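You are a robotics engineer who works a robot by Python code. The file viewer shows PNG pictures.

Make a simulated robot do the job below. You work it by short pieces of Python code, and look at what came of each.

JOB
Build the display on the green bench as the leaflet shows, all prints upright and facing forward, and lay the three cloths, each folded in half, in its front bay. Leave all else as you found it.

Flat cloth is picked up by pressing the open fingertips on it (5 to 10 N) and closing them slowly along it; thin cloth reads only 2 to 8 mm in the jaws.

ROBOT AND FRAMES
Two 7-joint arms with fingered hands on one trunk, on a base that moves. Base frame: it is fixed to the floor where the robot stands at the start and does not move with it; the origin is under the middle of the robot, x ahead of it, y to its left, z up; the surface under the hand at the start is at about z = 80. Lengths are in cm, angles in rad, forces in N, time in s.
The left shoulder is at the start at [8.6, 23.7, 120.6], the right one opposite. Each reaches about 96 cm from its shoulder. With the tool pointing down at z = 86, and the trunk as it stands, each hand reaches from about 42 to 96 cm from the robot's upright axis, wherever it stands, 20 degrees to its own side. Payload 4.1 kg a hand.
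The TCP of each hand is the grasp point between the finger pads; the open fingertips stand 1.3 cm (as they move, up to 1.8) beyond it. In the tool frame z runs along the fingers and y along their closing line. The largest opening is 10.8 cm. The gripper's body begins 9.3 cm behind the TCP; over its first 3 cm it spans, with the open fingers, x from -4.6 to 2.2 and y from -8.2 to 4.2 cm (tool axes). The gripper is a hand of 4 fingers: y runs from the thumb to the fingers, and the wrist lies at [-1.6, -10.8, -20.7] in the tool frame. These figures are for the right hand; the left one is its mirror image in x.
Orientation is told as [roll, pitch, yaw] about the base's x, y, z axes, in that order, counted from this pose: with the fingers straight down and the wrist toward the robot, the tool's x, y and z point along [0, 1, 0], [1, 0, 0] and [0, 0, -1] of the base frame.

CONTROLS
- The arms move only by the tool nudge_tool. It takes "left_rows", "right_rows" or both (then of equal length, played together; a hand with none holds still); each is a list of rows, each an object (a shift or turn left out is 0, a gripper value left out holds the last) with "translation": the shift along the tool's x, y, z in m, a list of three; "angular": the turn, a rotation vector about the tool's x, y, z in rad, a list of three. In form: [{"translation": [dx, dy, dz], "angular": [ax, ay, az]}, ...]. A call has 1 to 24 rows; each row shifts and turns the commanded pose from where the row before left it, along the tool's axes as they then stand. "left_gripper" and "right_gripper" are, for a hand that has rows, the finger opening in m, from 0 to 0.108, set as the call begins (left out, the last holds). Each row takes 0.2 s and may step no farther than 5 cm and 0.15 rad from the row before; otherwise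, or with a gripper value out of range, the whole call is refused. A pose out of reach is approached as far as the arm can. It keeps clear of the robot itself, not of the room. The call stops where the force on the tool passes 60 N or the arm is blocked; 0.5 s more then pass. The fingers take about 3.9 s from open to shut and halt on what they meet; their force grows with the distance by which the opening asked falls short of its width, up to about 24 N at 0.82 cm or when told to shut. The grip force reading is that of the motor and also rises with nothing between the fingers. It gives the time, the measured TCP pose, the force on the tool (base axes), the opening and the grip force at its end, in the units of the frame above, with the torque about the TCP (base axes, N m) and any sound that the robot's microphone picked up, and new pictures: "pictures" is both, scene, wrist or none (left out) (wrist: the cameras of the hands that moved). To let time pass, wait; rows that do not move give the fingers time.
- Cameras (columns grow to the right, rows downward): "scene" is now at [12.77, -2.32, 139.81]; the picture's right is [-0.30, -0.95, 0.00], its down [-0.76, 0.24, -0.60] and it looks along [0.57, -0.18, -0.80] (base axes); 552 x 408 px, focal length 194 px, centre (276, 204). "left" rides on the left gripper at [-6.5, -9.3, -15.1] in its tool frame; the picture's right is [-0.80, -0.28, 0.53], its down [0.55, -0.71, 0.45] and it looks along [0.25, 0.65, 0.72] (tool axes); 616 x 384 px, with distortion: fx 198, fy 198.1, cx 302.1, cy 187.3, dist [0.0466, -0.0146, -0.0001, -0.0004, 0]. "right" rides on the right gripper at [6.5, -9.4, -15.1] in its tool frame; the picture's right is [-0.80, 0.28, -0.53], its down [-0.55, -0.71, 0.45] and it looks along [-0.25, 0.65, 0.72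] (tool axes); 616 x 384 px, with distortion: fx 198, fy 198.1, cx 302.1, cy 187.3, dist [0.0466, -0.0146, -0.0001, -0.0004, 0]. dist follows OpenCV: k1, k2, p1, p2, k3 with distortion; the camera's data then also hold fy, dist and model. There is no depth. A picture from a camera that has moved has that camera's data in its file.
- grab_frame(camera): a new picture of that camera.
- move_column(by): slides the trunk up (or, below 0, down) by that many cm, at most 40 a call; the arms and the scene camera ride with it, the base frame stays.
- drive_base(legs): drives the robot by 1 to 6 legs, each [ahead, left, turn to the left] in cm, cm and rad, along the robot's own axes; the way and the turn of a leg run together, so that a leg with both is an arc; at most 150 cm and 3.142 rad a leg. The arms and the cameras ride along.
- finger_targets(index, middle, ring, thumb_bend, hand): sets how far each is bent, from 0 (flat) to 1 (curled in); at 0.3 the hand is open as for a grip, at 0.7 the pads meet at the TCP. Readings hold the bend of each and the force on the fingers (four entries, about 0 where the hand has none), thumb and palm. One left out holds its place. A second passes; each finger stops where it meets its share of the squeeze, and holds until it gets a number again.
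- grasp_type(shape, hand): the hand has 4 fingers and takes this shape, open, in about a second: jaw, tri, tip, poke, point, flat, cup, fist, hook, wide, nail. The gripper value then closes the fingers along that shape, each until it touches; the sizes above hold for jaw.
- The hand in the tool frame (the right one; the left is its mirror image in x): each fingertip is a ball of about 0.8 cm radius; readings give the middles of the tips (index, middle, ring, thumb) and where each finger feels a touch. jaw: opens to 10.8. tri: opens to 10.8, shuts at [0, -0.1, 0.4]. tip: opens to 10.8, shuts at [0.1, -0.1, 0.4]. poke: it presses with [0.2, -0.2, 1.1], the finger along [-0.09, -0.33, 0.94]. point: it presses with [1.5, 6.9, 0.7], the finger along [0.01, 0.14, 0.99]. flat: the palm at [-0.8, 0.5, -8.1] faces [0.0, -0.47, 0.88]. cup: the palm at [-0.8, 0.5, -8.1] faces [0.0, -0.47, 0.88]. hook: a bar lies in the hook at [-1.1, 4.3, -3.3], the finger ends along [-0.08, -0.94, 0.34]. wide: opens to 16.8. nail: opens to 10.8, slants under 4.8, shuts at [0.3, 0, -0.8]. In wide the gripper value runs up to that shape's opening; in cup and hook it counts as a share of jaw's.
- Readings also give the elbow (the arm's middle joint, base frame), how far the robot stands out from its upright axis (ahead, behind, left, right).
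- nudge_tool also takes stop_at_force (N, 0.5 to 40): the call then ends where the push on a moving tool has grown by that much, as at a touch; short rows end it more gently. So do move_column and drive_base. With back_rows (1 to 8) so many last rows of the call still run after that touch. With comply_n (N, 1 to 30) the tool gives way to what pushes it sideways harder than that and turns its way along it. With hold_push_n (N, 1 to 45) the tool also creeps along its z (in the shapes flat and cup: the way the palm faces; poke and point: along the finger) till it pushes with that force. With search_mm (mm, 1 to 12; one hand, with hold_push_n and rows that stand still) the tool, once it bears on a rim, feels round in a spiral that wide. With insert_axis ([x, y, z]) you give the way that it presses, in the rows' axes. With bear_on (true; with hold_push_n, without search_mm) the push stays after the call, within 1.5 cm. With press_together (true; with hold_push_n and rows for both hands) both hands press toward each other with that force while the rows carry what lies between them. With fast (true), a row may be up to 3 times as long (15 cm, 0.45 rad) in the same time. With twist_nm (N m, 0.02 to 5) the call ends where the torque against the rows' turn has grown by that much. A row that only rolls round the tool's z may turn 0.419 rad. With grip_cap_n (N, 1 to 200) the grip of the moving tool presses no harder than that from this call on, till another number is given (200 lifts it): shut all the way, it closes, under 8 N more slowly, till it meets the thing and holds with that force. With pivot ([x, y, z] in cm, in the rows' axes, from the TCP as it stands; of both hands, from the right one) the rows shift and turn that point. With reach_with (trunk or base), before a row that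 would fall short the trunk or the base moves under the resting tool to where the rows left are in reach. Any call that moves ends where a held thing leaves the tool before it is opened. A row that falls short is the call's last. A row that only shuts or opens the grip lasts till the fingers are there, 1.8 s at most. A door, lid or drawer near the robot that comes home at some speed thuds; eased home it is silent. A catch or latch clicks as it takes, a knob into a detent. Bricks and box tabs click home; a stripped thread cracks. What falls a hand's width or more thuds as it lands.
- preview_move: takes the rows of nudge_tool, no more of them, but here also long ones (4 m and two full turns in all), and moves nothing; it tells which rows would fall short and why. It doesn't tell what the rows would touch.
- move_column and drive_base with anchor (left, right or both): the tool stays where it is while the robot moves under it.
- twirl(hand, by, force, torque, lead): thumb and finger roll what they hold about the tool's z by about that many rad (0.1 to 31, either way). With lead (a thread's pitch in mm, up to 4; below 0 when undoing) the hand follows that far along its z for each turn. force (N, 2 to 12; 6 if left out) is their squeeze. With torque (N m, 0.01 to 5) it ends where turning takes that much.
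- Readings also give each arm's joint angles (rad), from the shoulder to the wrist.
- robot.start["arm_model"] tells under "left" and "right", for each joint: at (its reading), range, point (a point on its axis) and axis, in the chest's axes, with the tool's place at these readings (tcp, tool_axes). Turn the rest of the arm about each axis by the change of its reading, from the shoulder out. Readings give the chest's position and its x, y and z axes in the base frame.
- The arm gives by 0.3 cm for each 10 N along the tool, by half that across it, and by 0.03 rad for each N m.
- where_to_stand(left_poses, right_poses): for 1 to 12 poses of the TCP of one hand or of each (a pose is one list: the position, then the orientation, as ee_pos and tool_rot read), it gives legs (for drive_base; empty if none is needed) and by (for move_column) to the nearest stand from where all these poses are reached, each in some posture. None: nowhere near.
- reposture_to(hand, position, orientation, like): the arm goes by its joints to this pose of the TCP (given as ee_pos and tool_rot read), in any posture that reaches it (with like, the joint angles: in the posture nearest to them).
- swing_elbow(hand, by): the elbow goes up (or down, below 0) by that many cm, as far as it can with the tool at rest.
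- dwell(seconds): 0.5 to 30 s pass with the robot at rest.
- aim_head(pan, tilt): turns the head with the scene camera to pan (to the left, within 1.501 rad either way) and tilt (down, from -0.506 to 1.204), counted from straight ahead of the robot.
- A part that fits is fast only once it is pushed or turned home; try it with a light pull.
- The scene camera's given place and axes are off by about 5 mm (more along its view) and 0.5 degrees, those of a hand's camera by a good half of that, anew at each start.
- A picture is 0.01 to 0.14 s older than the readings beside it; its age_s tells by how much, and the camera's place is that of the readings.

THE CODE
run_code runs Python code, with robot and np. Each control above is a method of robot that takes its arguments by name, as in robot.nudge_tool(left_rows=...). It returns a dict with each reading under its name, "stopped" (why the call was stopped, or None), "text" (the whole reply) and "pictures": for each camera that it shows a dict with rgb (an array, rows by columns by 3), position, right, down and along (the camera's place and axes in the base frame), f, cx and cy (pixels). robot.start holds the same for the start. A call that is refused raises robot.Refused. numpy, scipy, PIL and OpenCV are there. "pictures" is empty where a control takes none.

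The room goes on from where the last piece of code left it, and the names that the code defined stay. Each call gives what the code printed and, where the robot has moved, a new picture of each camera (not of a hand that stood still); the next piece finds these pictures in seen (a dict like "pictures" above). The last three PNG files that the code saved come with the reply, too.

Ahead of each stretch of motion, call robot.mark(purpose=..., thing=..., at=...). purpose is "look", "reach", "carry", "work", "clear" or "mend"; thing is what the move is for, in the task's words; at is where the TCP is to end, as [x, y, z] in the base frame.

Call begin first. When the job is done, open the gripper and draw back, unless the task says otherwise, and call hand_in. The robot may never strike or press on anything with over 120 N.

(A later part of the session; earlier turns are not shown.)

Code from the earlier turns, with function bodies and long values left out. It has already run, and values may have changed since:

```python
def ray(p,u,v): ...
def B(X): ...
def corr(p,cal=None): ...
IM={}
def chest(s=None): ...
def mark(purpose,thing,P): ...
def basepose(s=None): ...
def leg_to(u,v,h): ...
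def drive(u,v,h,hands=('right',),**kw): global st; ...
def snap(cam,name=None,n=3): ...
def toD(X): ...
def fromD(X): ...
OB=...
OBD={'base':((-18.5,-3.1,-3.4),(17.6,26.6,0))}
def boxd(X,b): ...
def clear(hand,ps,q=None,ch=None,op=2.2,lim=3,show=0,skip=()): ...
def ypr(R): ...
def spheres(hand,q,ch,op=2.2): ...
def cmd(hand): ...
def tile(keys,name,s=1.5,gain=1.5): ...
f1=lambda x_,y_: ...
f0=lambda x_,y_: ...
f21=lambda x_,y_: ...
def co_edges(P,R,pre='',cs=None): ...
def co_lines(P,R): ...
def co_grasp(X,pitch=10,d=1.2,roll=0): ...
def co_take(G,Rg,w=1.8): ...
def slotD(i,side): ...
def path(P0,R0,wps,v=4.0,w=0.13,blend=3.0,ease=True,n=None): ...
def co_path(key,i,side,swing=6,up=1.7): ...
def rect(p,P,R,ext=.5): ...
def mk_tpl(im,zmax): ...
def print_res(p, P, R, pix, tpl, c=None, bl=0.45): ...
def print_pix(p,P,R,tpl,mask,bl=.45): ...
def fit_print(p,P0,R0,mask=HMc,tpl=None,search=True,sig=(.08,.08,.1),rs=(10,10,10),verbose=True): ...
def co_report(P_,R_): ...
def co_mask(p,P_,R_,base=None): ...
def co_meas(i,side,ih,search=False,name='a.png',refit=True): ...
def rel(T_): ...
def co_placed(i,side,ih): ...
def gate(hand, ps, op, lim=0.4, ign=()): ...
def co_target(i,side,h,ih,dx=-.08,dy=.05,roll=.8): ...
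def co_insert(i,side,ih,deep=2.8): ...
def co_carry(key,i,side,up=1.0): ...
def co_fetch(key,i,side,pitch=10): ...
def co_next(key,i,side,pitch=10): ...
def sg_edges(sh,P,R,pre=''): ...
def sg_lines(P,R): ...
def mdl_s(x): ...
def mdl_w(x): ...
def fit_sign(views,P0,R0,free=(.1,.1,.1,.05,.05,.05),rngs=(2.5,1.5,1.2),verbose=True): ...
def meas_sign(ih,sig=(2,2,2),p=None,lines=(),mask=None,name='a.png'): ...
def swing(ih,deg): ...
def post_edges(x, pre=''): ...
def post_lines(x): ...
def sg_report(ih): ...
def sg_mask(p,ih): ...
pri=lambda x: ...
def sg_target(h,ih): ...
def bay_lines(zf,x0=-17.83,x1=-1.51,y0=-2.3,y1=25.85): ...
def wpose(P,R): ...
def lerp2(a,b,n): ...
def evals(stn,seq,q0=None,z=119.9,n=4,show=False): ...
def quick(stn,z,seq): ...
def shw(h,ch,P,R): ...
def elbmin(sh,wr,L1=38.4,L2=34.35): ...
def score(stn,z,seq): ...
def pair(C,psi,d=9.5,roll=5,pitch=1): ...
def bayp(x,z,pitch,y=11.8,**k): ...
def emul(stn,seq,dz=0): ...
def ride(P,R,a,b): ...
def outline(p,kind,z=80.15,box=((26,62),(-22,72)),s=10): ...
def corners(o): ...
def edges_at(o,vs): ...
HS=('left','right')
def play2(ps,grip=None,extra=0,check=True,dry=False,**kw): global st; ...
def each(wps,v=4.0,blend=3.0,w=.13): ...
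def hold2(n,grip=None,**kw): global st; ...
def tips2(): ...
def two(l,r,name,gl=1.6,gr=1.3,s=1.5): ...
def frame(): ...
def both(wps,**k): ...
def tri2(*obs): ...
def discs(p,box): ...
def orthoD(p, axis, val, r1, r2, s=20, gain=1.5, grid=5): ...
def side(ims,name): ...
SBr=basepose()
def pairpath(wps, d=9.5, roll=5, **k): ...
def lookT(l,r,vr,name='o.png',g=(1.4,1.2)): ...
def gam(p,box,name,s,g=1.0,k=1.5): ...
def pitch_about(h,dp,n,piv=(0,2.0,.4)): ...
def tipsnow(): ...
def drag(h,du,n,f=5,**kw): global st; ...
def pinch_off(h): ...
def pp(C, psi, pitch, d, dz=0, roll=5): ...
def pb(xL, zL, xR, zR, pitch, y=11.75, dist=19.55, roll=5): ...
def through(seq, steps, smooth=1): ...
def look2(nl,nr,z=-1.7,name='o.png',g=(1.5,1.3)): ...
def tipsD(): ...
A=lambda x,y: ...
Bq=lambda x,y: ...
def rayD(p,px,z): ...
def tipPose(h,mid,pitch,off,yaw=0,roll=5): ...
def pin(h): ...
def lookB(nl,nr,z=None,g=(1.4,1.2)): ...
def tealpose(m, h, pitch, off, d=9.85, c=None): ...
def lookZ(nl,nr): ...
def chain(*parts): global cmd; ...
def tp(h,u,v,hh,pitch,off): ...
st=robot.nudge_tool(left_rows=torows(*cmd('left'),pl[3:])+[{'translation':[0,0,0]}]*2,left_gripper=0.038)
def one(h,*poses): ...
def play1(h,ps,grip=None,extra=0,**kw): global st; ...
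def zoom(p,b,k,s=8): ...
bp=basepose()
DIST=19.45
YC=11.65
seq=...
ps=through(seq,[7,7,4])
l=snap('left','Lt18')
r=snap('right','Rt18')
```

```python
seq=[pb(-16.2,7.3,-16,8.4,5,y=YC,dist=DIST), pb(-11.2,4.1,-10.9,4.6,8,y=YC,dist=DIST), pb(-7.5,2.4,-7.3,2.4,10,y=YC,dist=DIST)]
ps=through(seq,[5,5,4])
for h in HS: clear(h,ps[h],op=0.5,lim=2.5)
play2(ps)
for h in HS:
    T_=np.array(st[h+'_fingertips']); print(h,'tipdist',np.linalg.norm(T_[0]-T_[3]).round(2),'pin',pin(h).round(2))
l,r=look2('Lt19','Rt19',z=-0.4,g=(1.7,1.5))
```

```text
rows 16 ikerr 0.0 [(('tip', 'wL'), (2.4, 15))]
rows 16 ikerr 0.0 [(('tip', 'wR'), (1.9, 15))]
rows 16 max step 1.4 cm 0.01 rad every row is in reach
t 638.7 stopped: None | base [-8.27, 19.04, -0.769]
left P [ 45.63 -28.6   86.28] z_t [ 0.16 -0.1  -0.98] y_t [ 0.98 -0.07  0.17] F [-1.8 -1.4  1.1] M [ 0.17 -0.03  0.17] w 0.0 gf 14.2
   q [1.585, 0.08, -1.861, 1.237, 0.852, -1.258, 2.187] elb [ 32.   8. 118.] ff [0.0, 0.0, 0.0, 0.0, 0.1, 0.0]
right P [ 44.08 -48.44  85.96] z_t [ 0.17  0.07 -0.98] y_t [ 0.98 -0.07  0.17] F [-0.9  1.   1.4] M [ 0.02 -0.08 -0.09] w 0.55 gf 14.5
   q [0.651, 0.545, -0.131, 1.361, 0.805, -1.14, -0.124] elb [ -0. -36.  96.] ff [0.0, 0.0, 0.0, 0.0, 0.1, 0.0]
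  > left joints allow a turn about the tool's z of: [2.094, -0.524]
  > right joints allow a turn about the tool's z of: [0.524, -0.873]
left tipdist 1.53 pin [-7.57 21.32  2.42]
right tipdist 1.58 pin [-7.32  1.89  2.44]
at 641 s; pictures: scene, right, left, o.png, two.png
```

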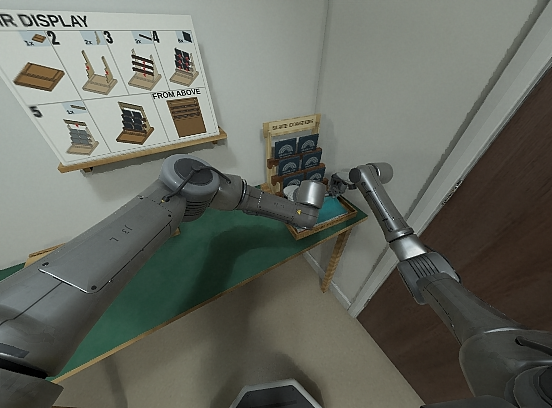

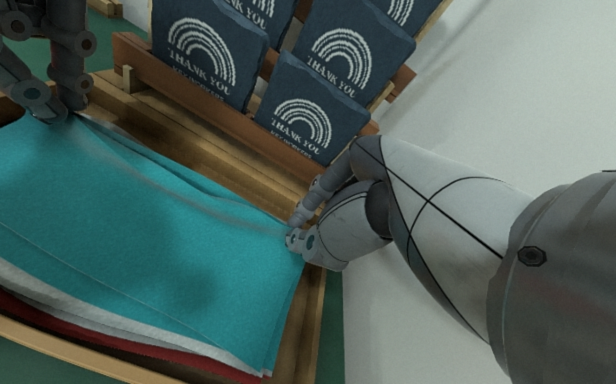

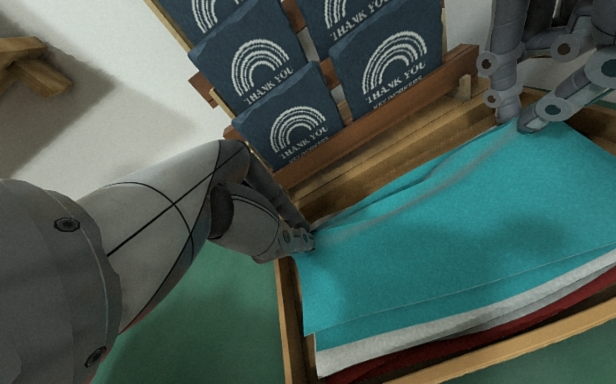

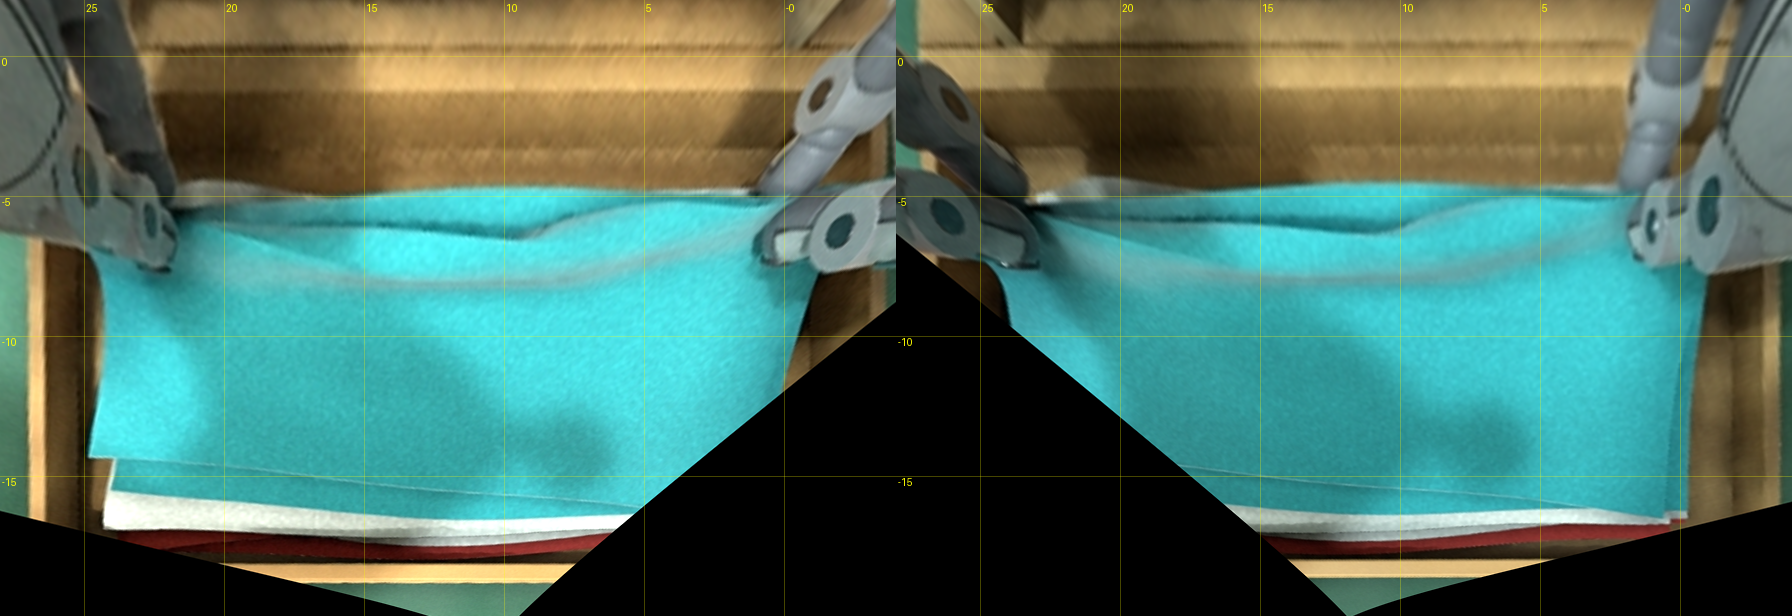

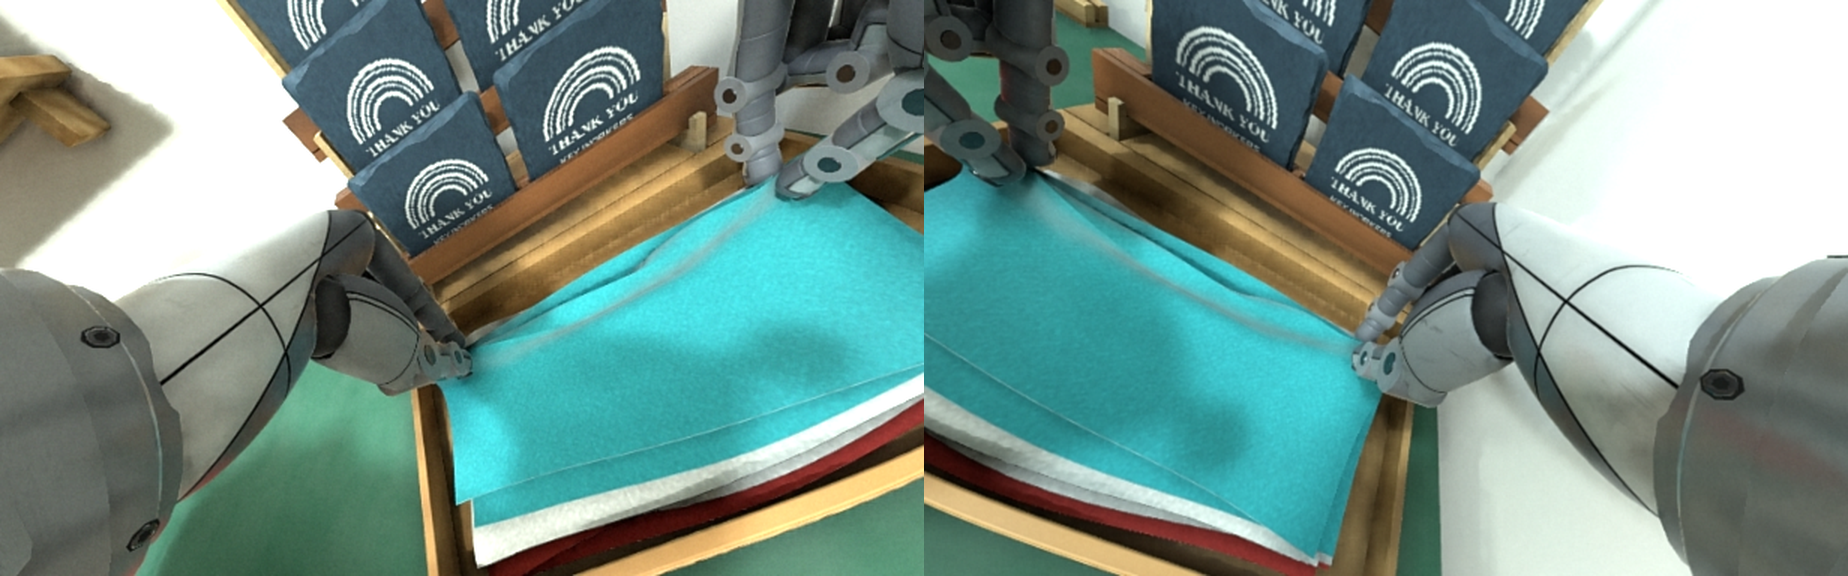

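```python
ps=through([pb(-7.2,1.65,-6.9,1.7,13,y=YC,dist=DIST)],[2],0)
for h in HS: clear(h,ps[h],op=2.2,lim=2.0)
play2(ps)
c={h:cmd(h) for h in HS}
up=pb(-7.8,6.2,-7.6,6.2,11,y=YC,dist=DIST)
q=through([up],[5],0); ps={h:[c[h]]*4+q[h] for h in HS}
mark('clear','let go of the teal cloth',up['right'][0])
play2(ps,grip=2.2)
tipsD()
l,r=look2('Lt20','Rt20',z=-0.2,g=(1.7,1.5))
```

```text
rows 4 ikerr 0.0 [(('tip', 'wL'), (1.9, 3))]
rows 4 ikerr 0.0 [(('tip', 'wR'), (1.5, 3))]
rows 4 max step 0.3 cm 0.02 rad every row is in reach
t 650.7 stopped: None | base [-8.27, 19.04, -0.769]
left P [ 45.86 -28.66  85.48] z_t [ 0.22 -0.1  -0.97] y_t [ 0.97 -0.07  0.22] F [ 0.2 -0.   0. ] M [-0.12  0.08  0.09] w 0.0 gf 14.9
   q [1.569, 0.058, -1.892, 1.22, 0.799, -1.274, 2.22] elb [ 32.   7. 117.] ff [0.0, 0.0, 0.0, 0.0, 0.0, 0.0]
right P [ 44.48 -48.45  85.27] z_t [ 0.23  0.07 -0.97] y_t [ 0.97 -0.07  0.23] F [-2.2  0.9 -0.4] M [ 0.14 -0.45 -0.07] w 0.55 gf 14.7
   q [0.625, 0.531, -0.117, 1.365, 0.808, -1.072, -0.154] elb [ -1. -35.  95.] ff [0.1, 0.0, 0.1, 0.0, 0.0, 0.1]
  > left joints allow a turn about the tool's z of: [2.269, -0.524]
  > right joints allow a turn about the tool's z of: [0.524, -0.873]
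rows 11 max step 0.9 cm 0.01 rad every row is in reach
t 654.0 stopped: None | base [-8.27, 19.04, -0.769]
left P [ 45.35 -28.62  90.1 ] z_t [ 0.18 -0.1  -0.98] y_t [ 0.98 -0.07  0.19] F [ 1.   1.6 -1.8] M [-0.07 -0.27 -0.4 ] w 2.18 gf 0.1
   q [1.642, 0.113, -1.829, 1.306, 0.876, -1.307, 2.18] elb [ 33.   8. 121.] ff [0.0, 0.1, 0.1, 0.0, 0.0, 0.0]
right P [ 43.82 -48.4   89.85] z_t [ 0.2   0.07 -0.98] y_t [ 0.98 -0.07  0.19] F [ 1.1 -0.   0.5] M [0.25 0.11 0.1 ] w 2.48 gf 0.1
   q [0.66, 0.571, -0.112, 1.438, 0.812, -1.189, -0.082] elb [ -1. -37.  97.] ff [0.0, 0.0, 0.0, 0.0, 0.1, 0.0]
  > left joints allow a turn about the tool's z of: [2.269, -0.698]
  > right joints allow a turn about the tool's z of: [0.524, -1.047]
left index [-5.49 21.34  6.73] thumb [-9.27 21.59  6.07]
right index [-5.5   1.65  6.37] thumb [-9.35  1.58  5.78]
at 654 s; pictures: scene, right, left, o.png, two.png
```

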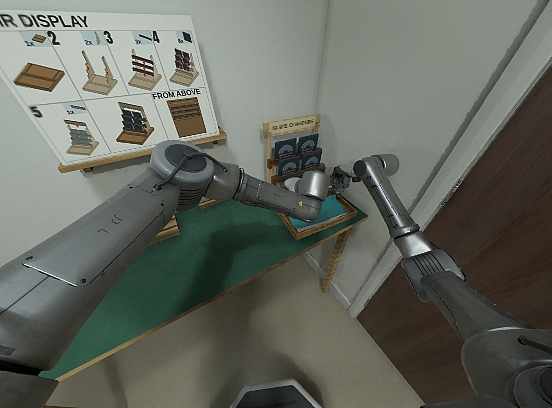

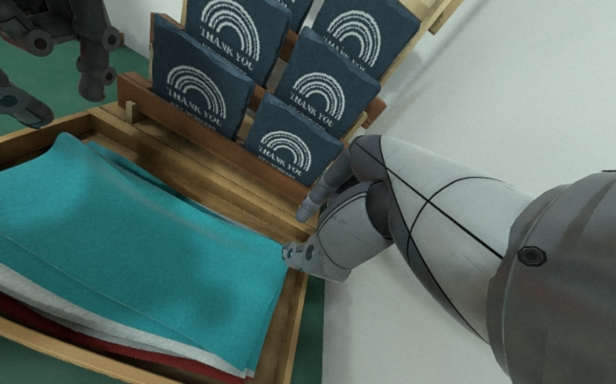

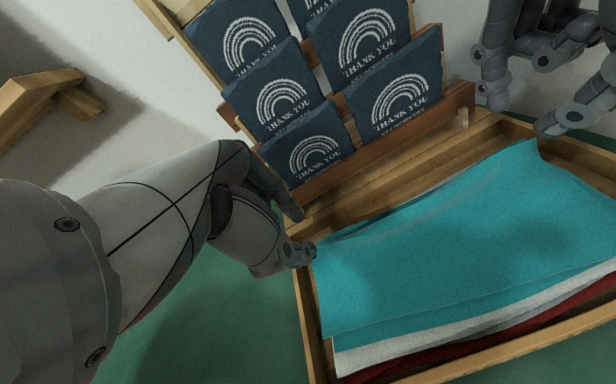

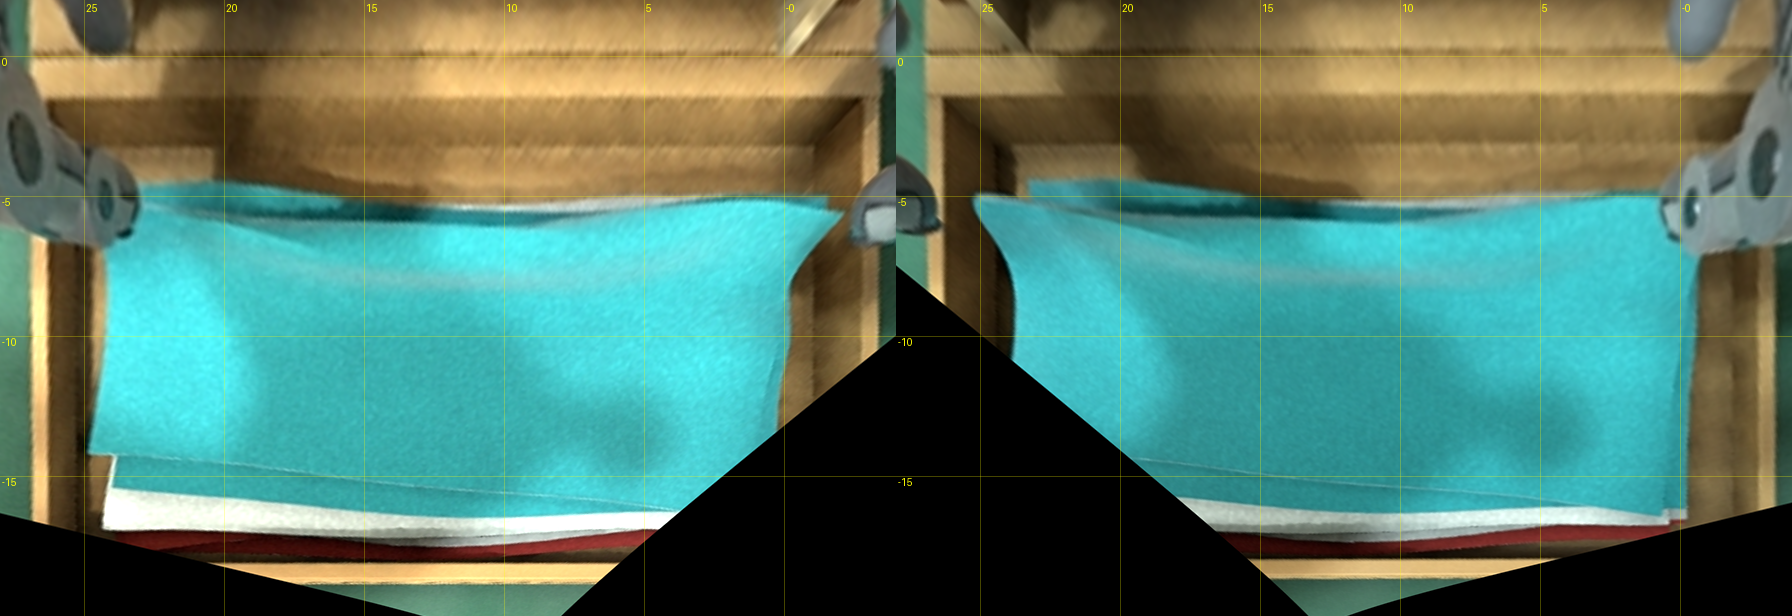

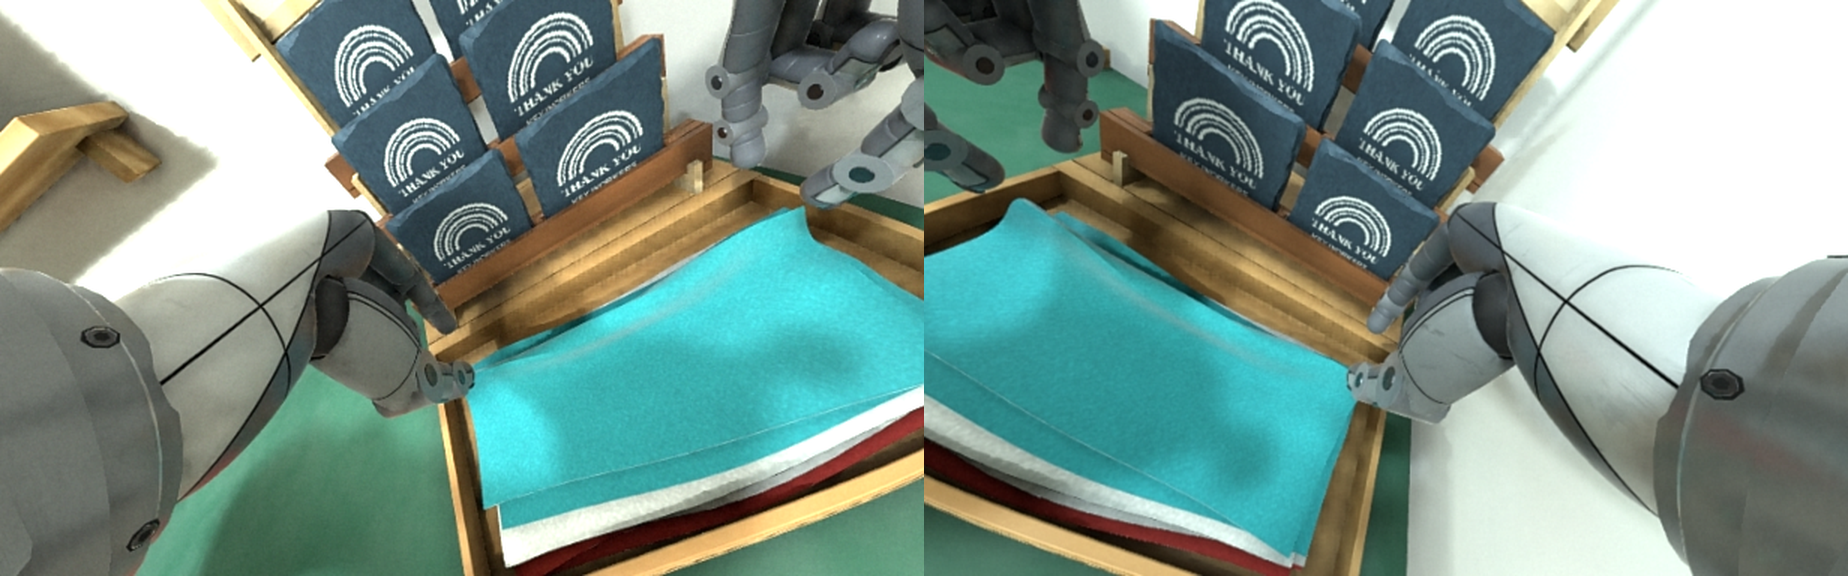

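```python
l,r=IM['Lt20'],IM['Rt20']
def hitD(p,px,ax,val):
    c=corr(p); o=toD(B(c['position'])); d=toD(B(np.array(c['position'])+ray(c,*px)))-o; return (o+d*(val-o[ax])/d[ax]).round(2)
print('cams',toD(B(corr(l)['position'])).round(1),toD(B(corr(r)['position'])).round(1))
print('left crest end',hitD(r,(63,132),1,23.9),'rear crest end',hitD(r,(90,141),1,23.7))
print('right crest end',hitD(l,(535,139),1,-0.5))
side([zoom(r,(20,115,140,195),1.6),zoom(l,(470,120,590,200),1.9)],'a.png')
side([zoom(l,(300,304,420,384),1.9),zoom(r,(180,304,300,384),1.6)],'b.png')
```

```text
cams [-20.   15.9  20.4] [-19.4   6.9  19.9]
left crest end [-6.16 23.9   1.22] rear crest end [-4.22 23.7  -0.75]
right crest end [-6.94 -0.5   1.41]
at 654 s; pictures: a.png, b.png
```

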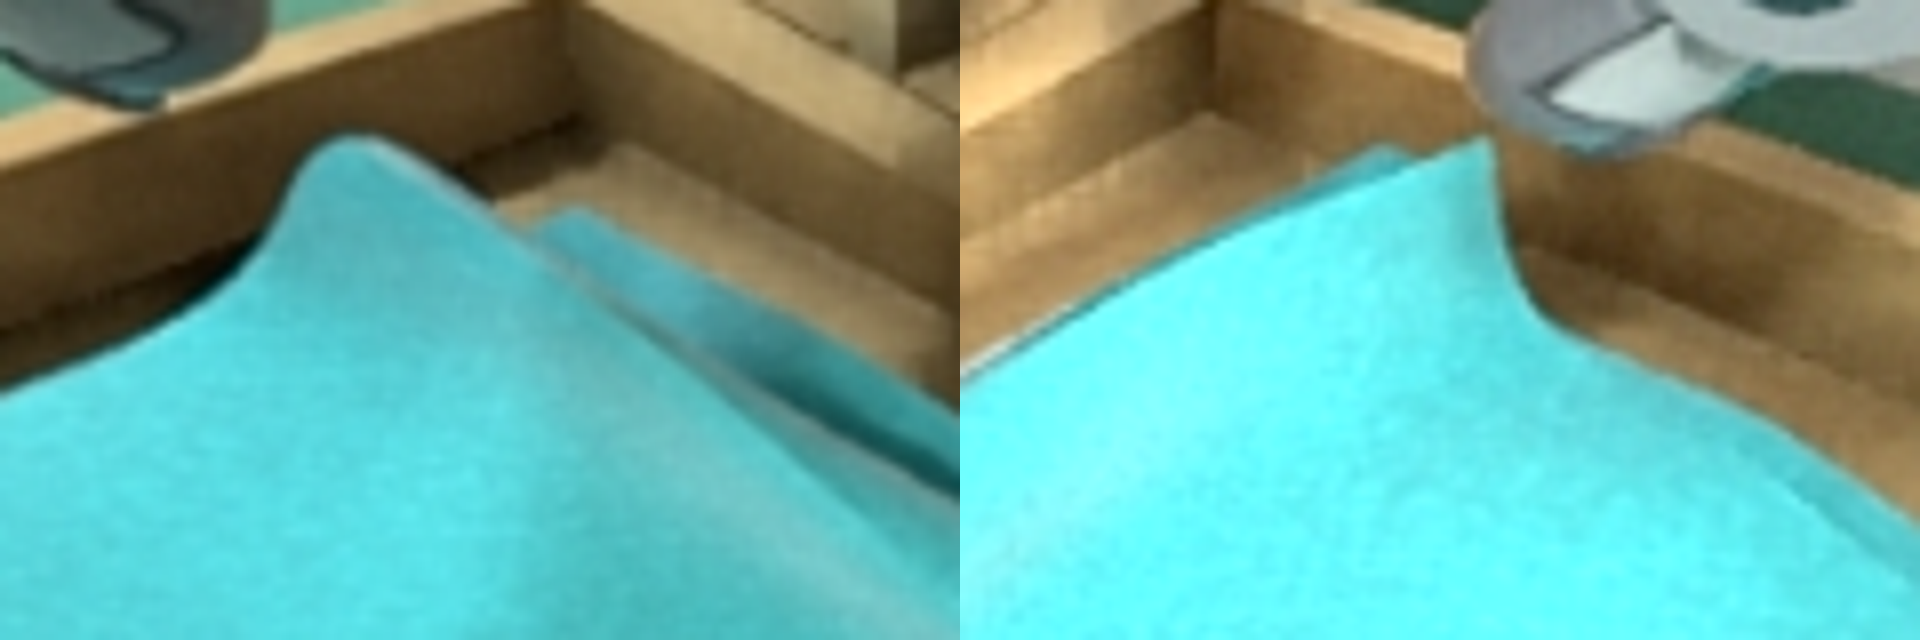

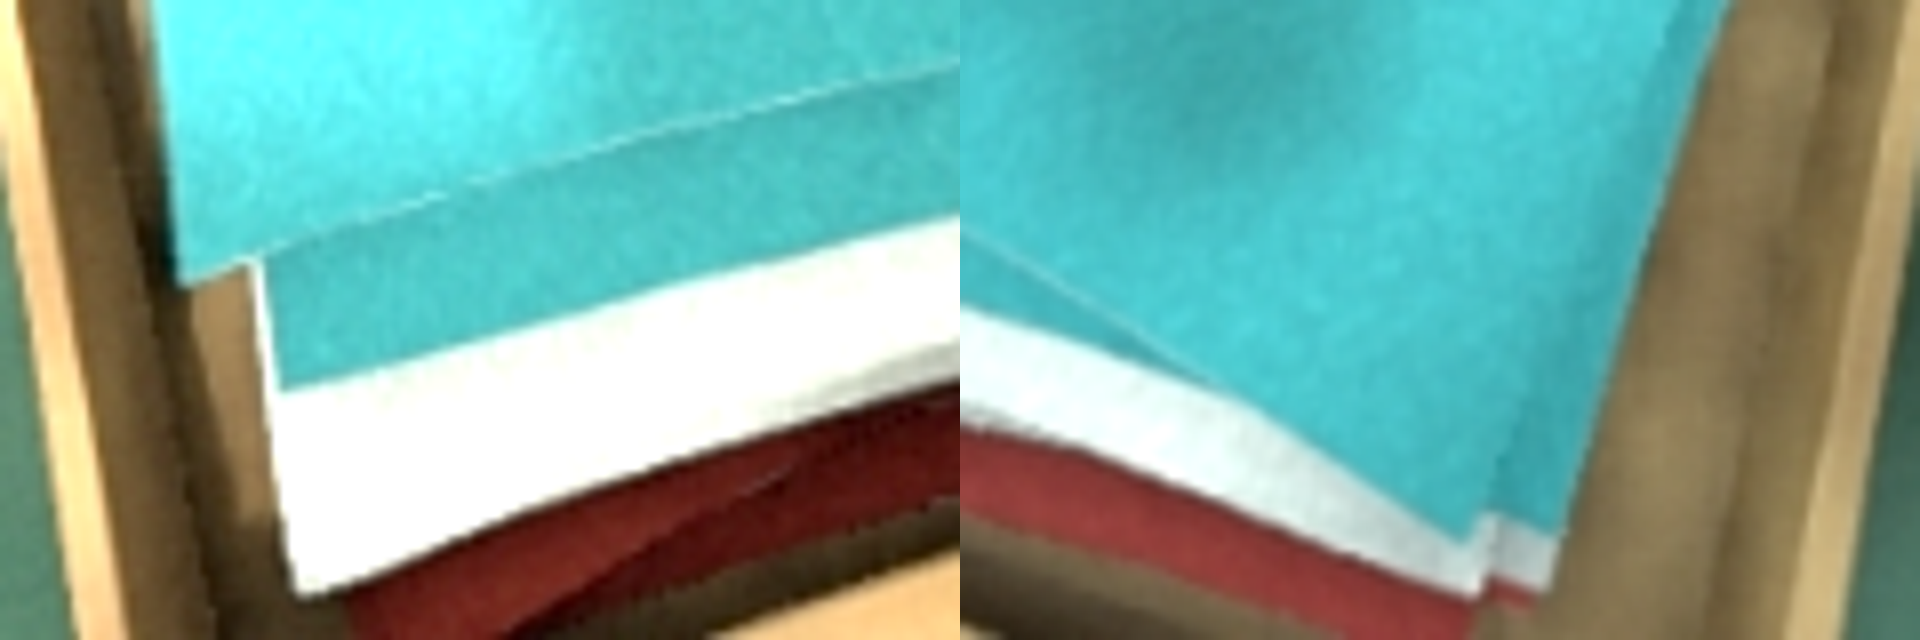

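```python
seq=[pb(-13,10,-13,10,8,y=13.5,dist=20), pb(-29,17,-29,17,8,y=19,dist=25)]
ps=through(seq,[5,9])
for h in HS: clear(h,ps[h],op=6,lim=4)
mark('clear','draw back from the finished display',seq[-1]['right'][0])
play2(ps,grip=6)
l=snap('left','Lf',n=6); r=snap('right','Rf',n=6); s=snap('scene','Sf',n=6)
two(l,r,'two.png',gl=1.6,gr=1.4)
```

```text
rows 16 ikerr 0.0 [(('pip', 'c0L'), (3.1, 0)), (('mid', 'c0L'), (3.7, 0))]
rows 16 ikerr 0.0 [(('pip', 'c0R'), (3.1, 0)), (('mid', 'c0R'), (3.6, 0)), (('wrist', 'rwall'), (4.0, 0))]
rows 16 max step 2.1 cm 0.01 rad every row is in reach
t 657.7 stopped: None | base [-8.27, 19.04, -0.769]
left P [ 25.04 -16.86 100.9 ] z_t [ 0.13 -0.1  -0.99] y_t [ 0.99 -0.07  0.14] F [ 0.7  0.4 -1.1] M [-0.04 -0.13 -0.01] w 5.85 gf 0.0
   q [1.831, 0.283, -1.602, 2.154, 1.103, -1.782, 2.62] elb [ 34.  11. 130.] ff [0.1, 0.0, 0.1, 0.0, 0.1, 0.1]
right P [ 22.79 -42.25 100.51] z_t [ 0.14  0.07 -0.99] y_t [ 0.99 -0.08  0.14] F [ 0.4  0.3 -0.8] M [ 0.13 -0.08  0.06] w 5.85 gf 0.1
   q [0.33, 0.759, 0.18, 2.229, 1.0, -1.639, 0.241] elb [-15. -40.  95.] ff [0.0, 0.1, 0.1, 0.0, 0.0, 0.0]
  > left joints allow a turn about the tool's z of: [2.793, -0.524]
  > right joints allow a turn about the tool's z of: [2.269, -3.665]
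at 658 s; pictures: scene, right, left, two.png
```

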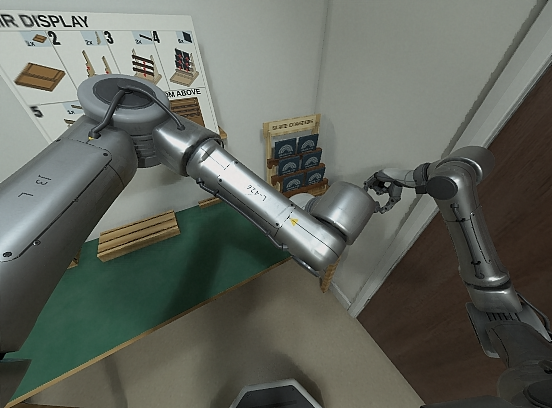

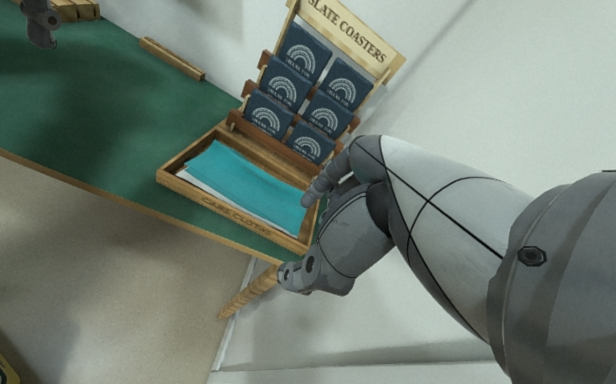

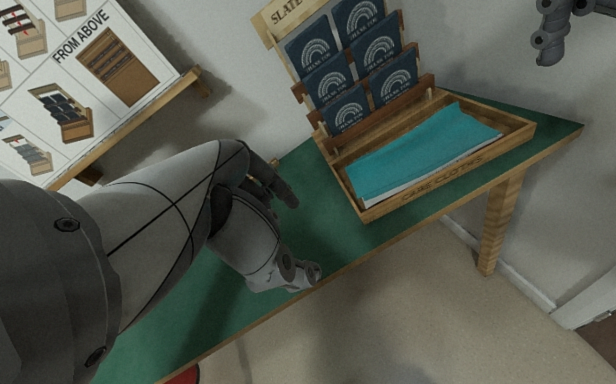

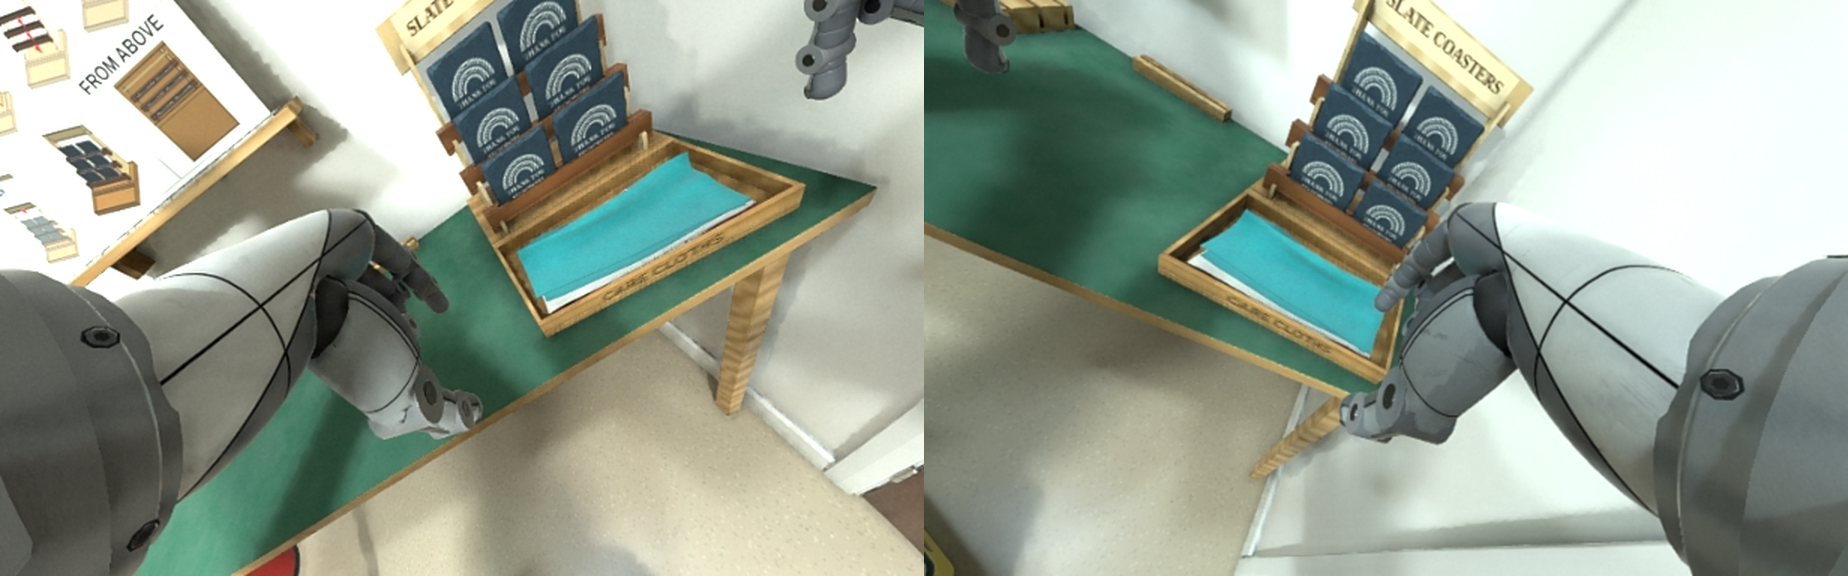

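```python
l,r,s=IM['Lf'],IM['Rf'],IM['Sf']
side([zoom(r,(150,0,420,260),1.4,s=4),zoom(l,(0,0,200,190),1.2,s=5)],'a.png')
side([orthoD(l,'z',-0.3,(-20,2),(-4,28),s=28,gain=1.6),orthoD(r,'z',-0.3,(-20,2),(-4,28),s=28,gain=1.4)],'o.png')
print('left crest',tri2((l,(345,167)),(r,(215,140))))
```

```text
left crest (array([ 46.73, -26.33,  84.6 ]), [0.06, 0.06])
at 658 s; pictures: o.png
```

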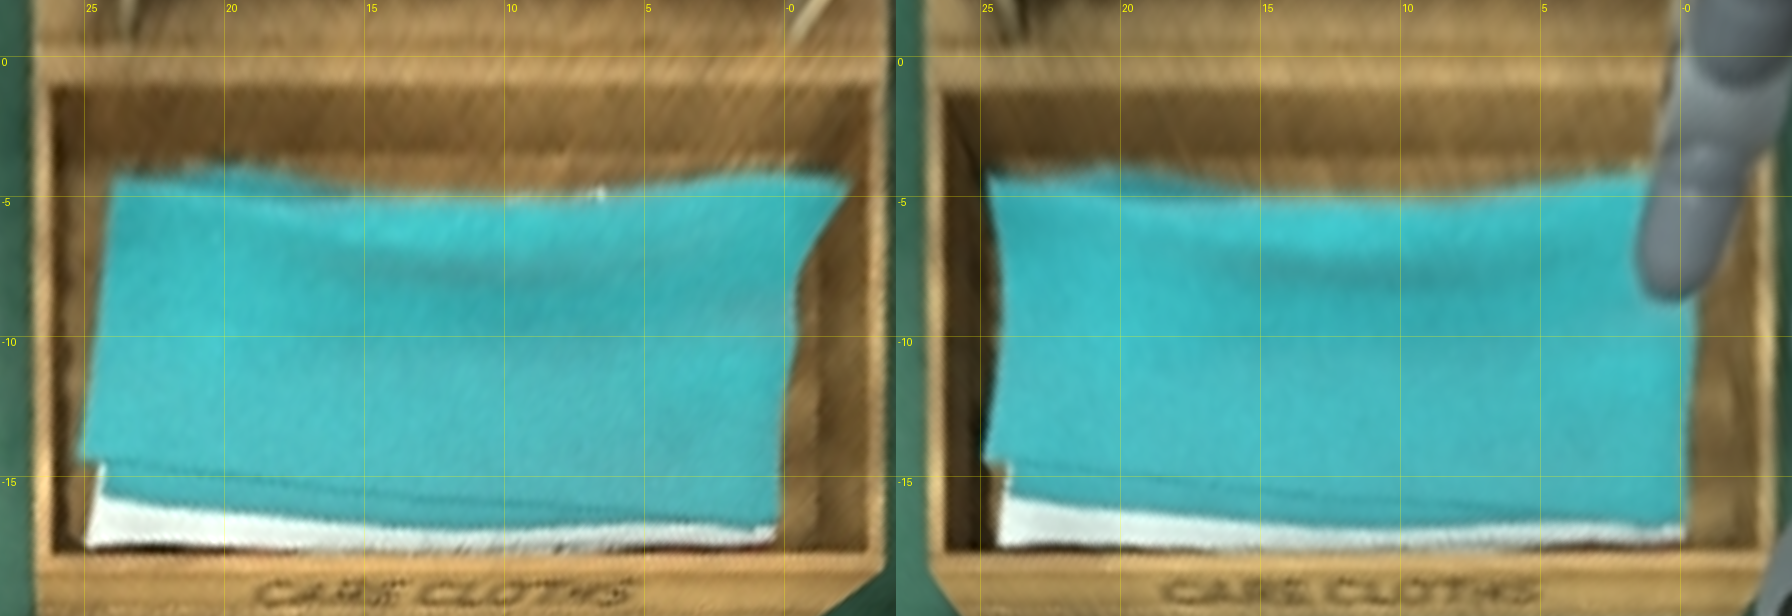

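```python
side([zoom(r,(150,0,420,260),1.4,s=3),zoom(l,(0,0,200,190),1.2,s=4)],'b.png')
```

```text
at 658 s; pictures: b.png
```

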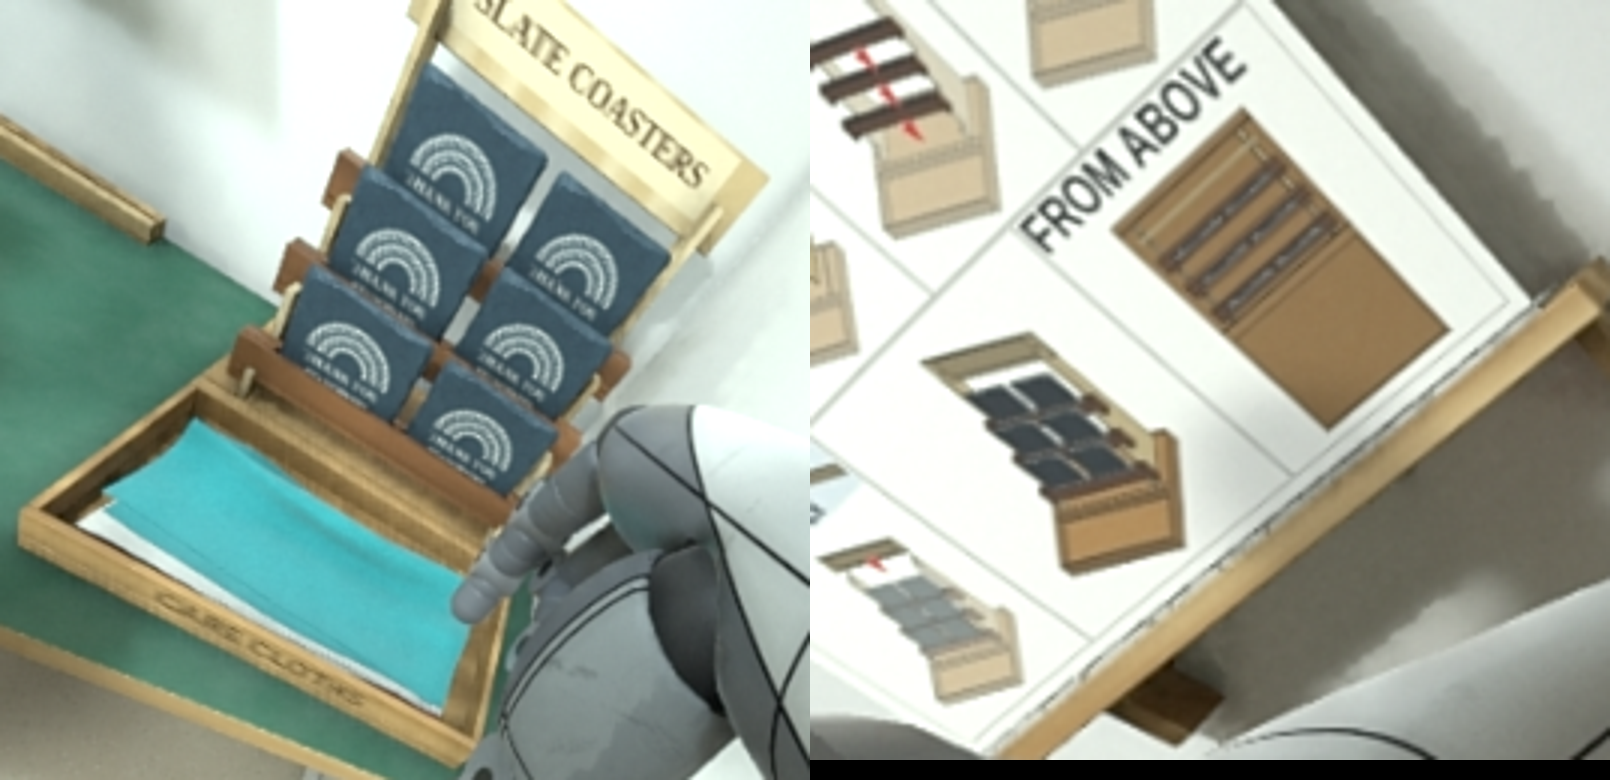

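Request:
hand_in()

```text
Handed in.
```

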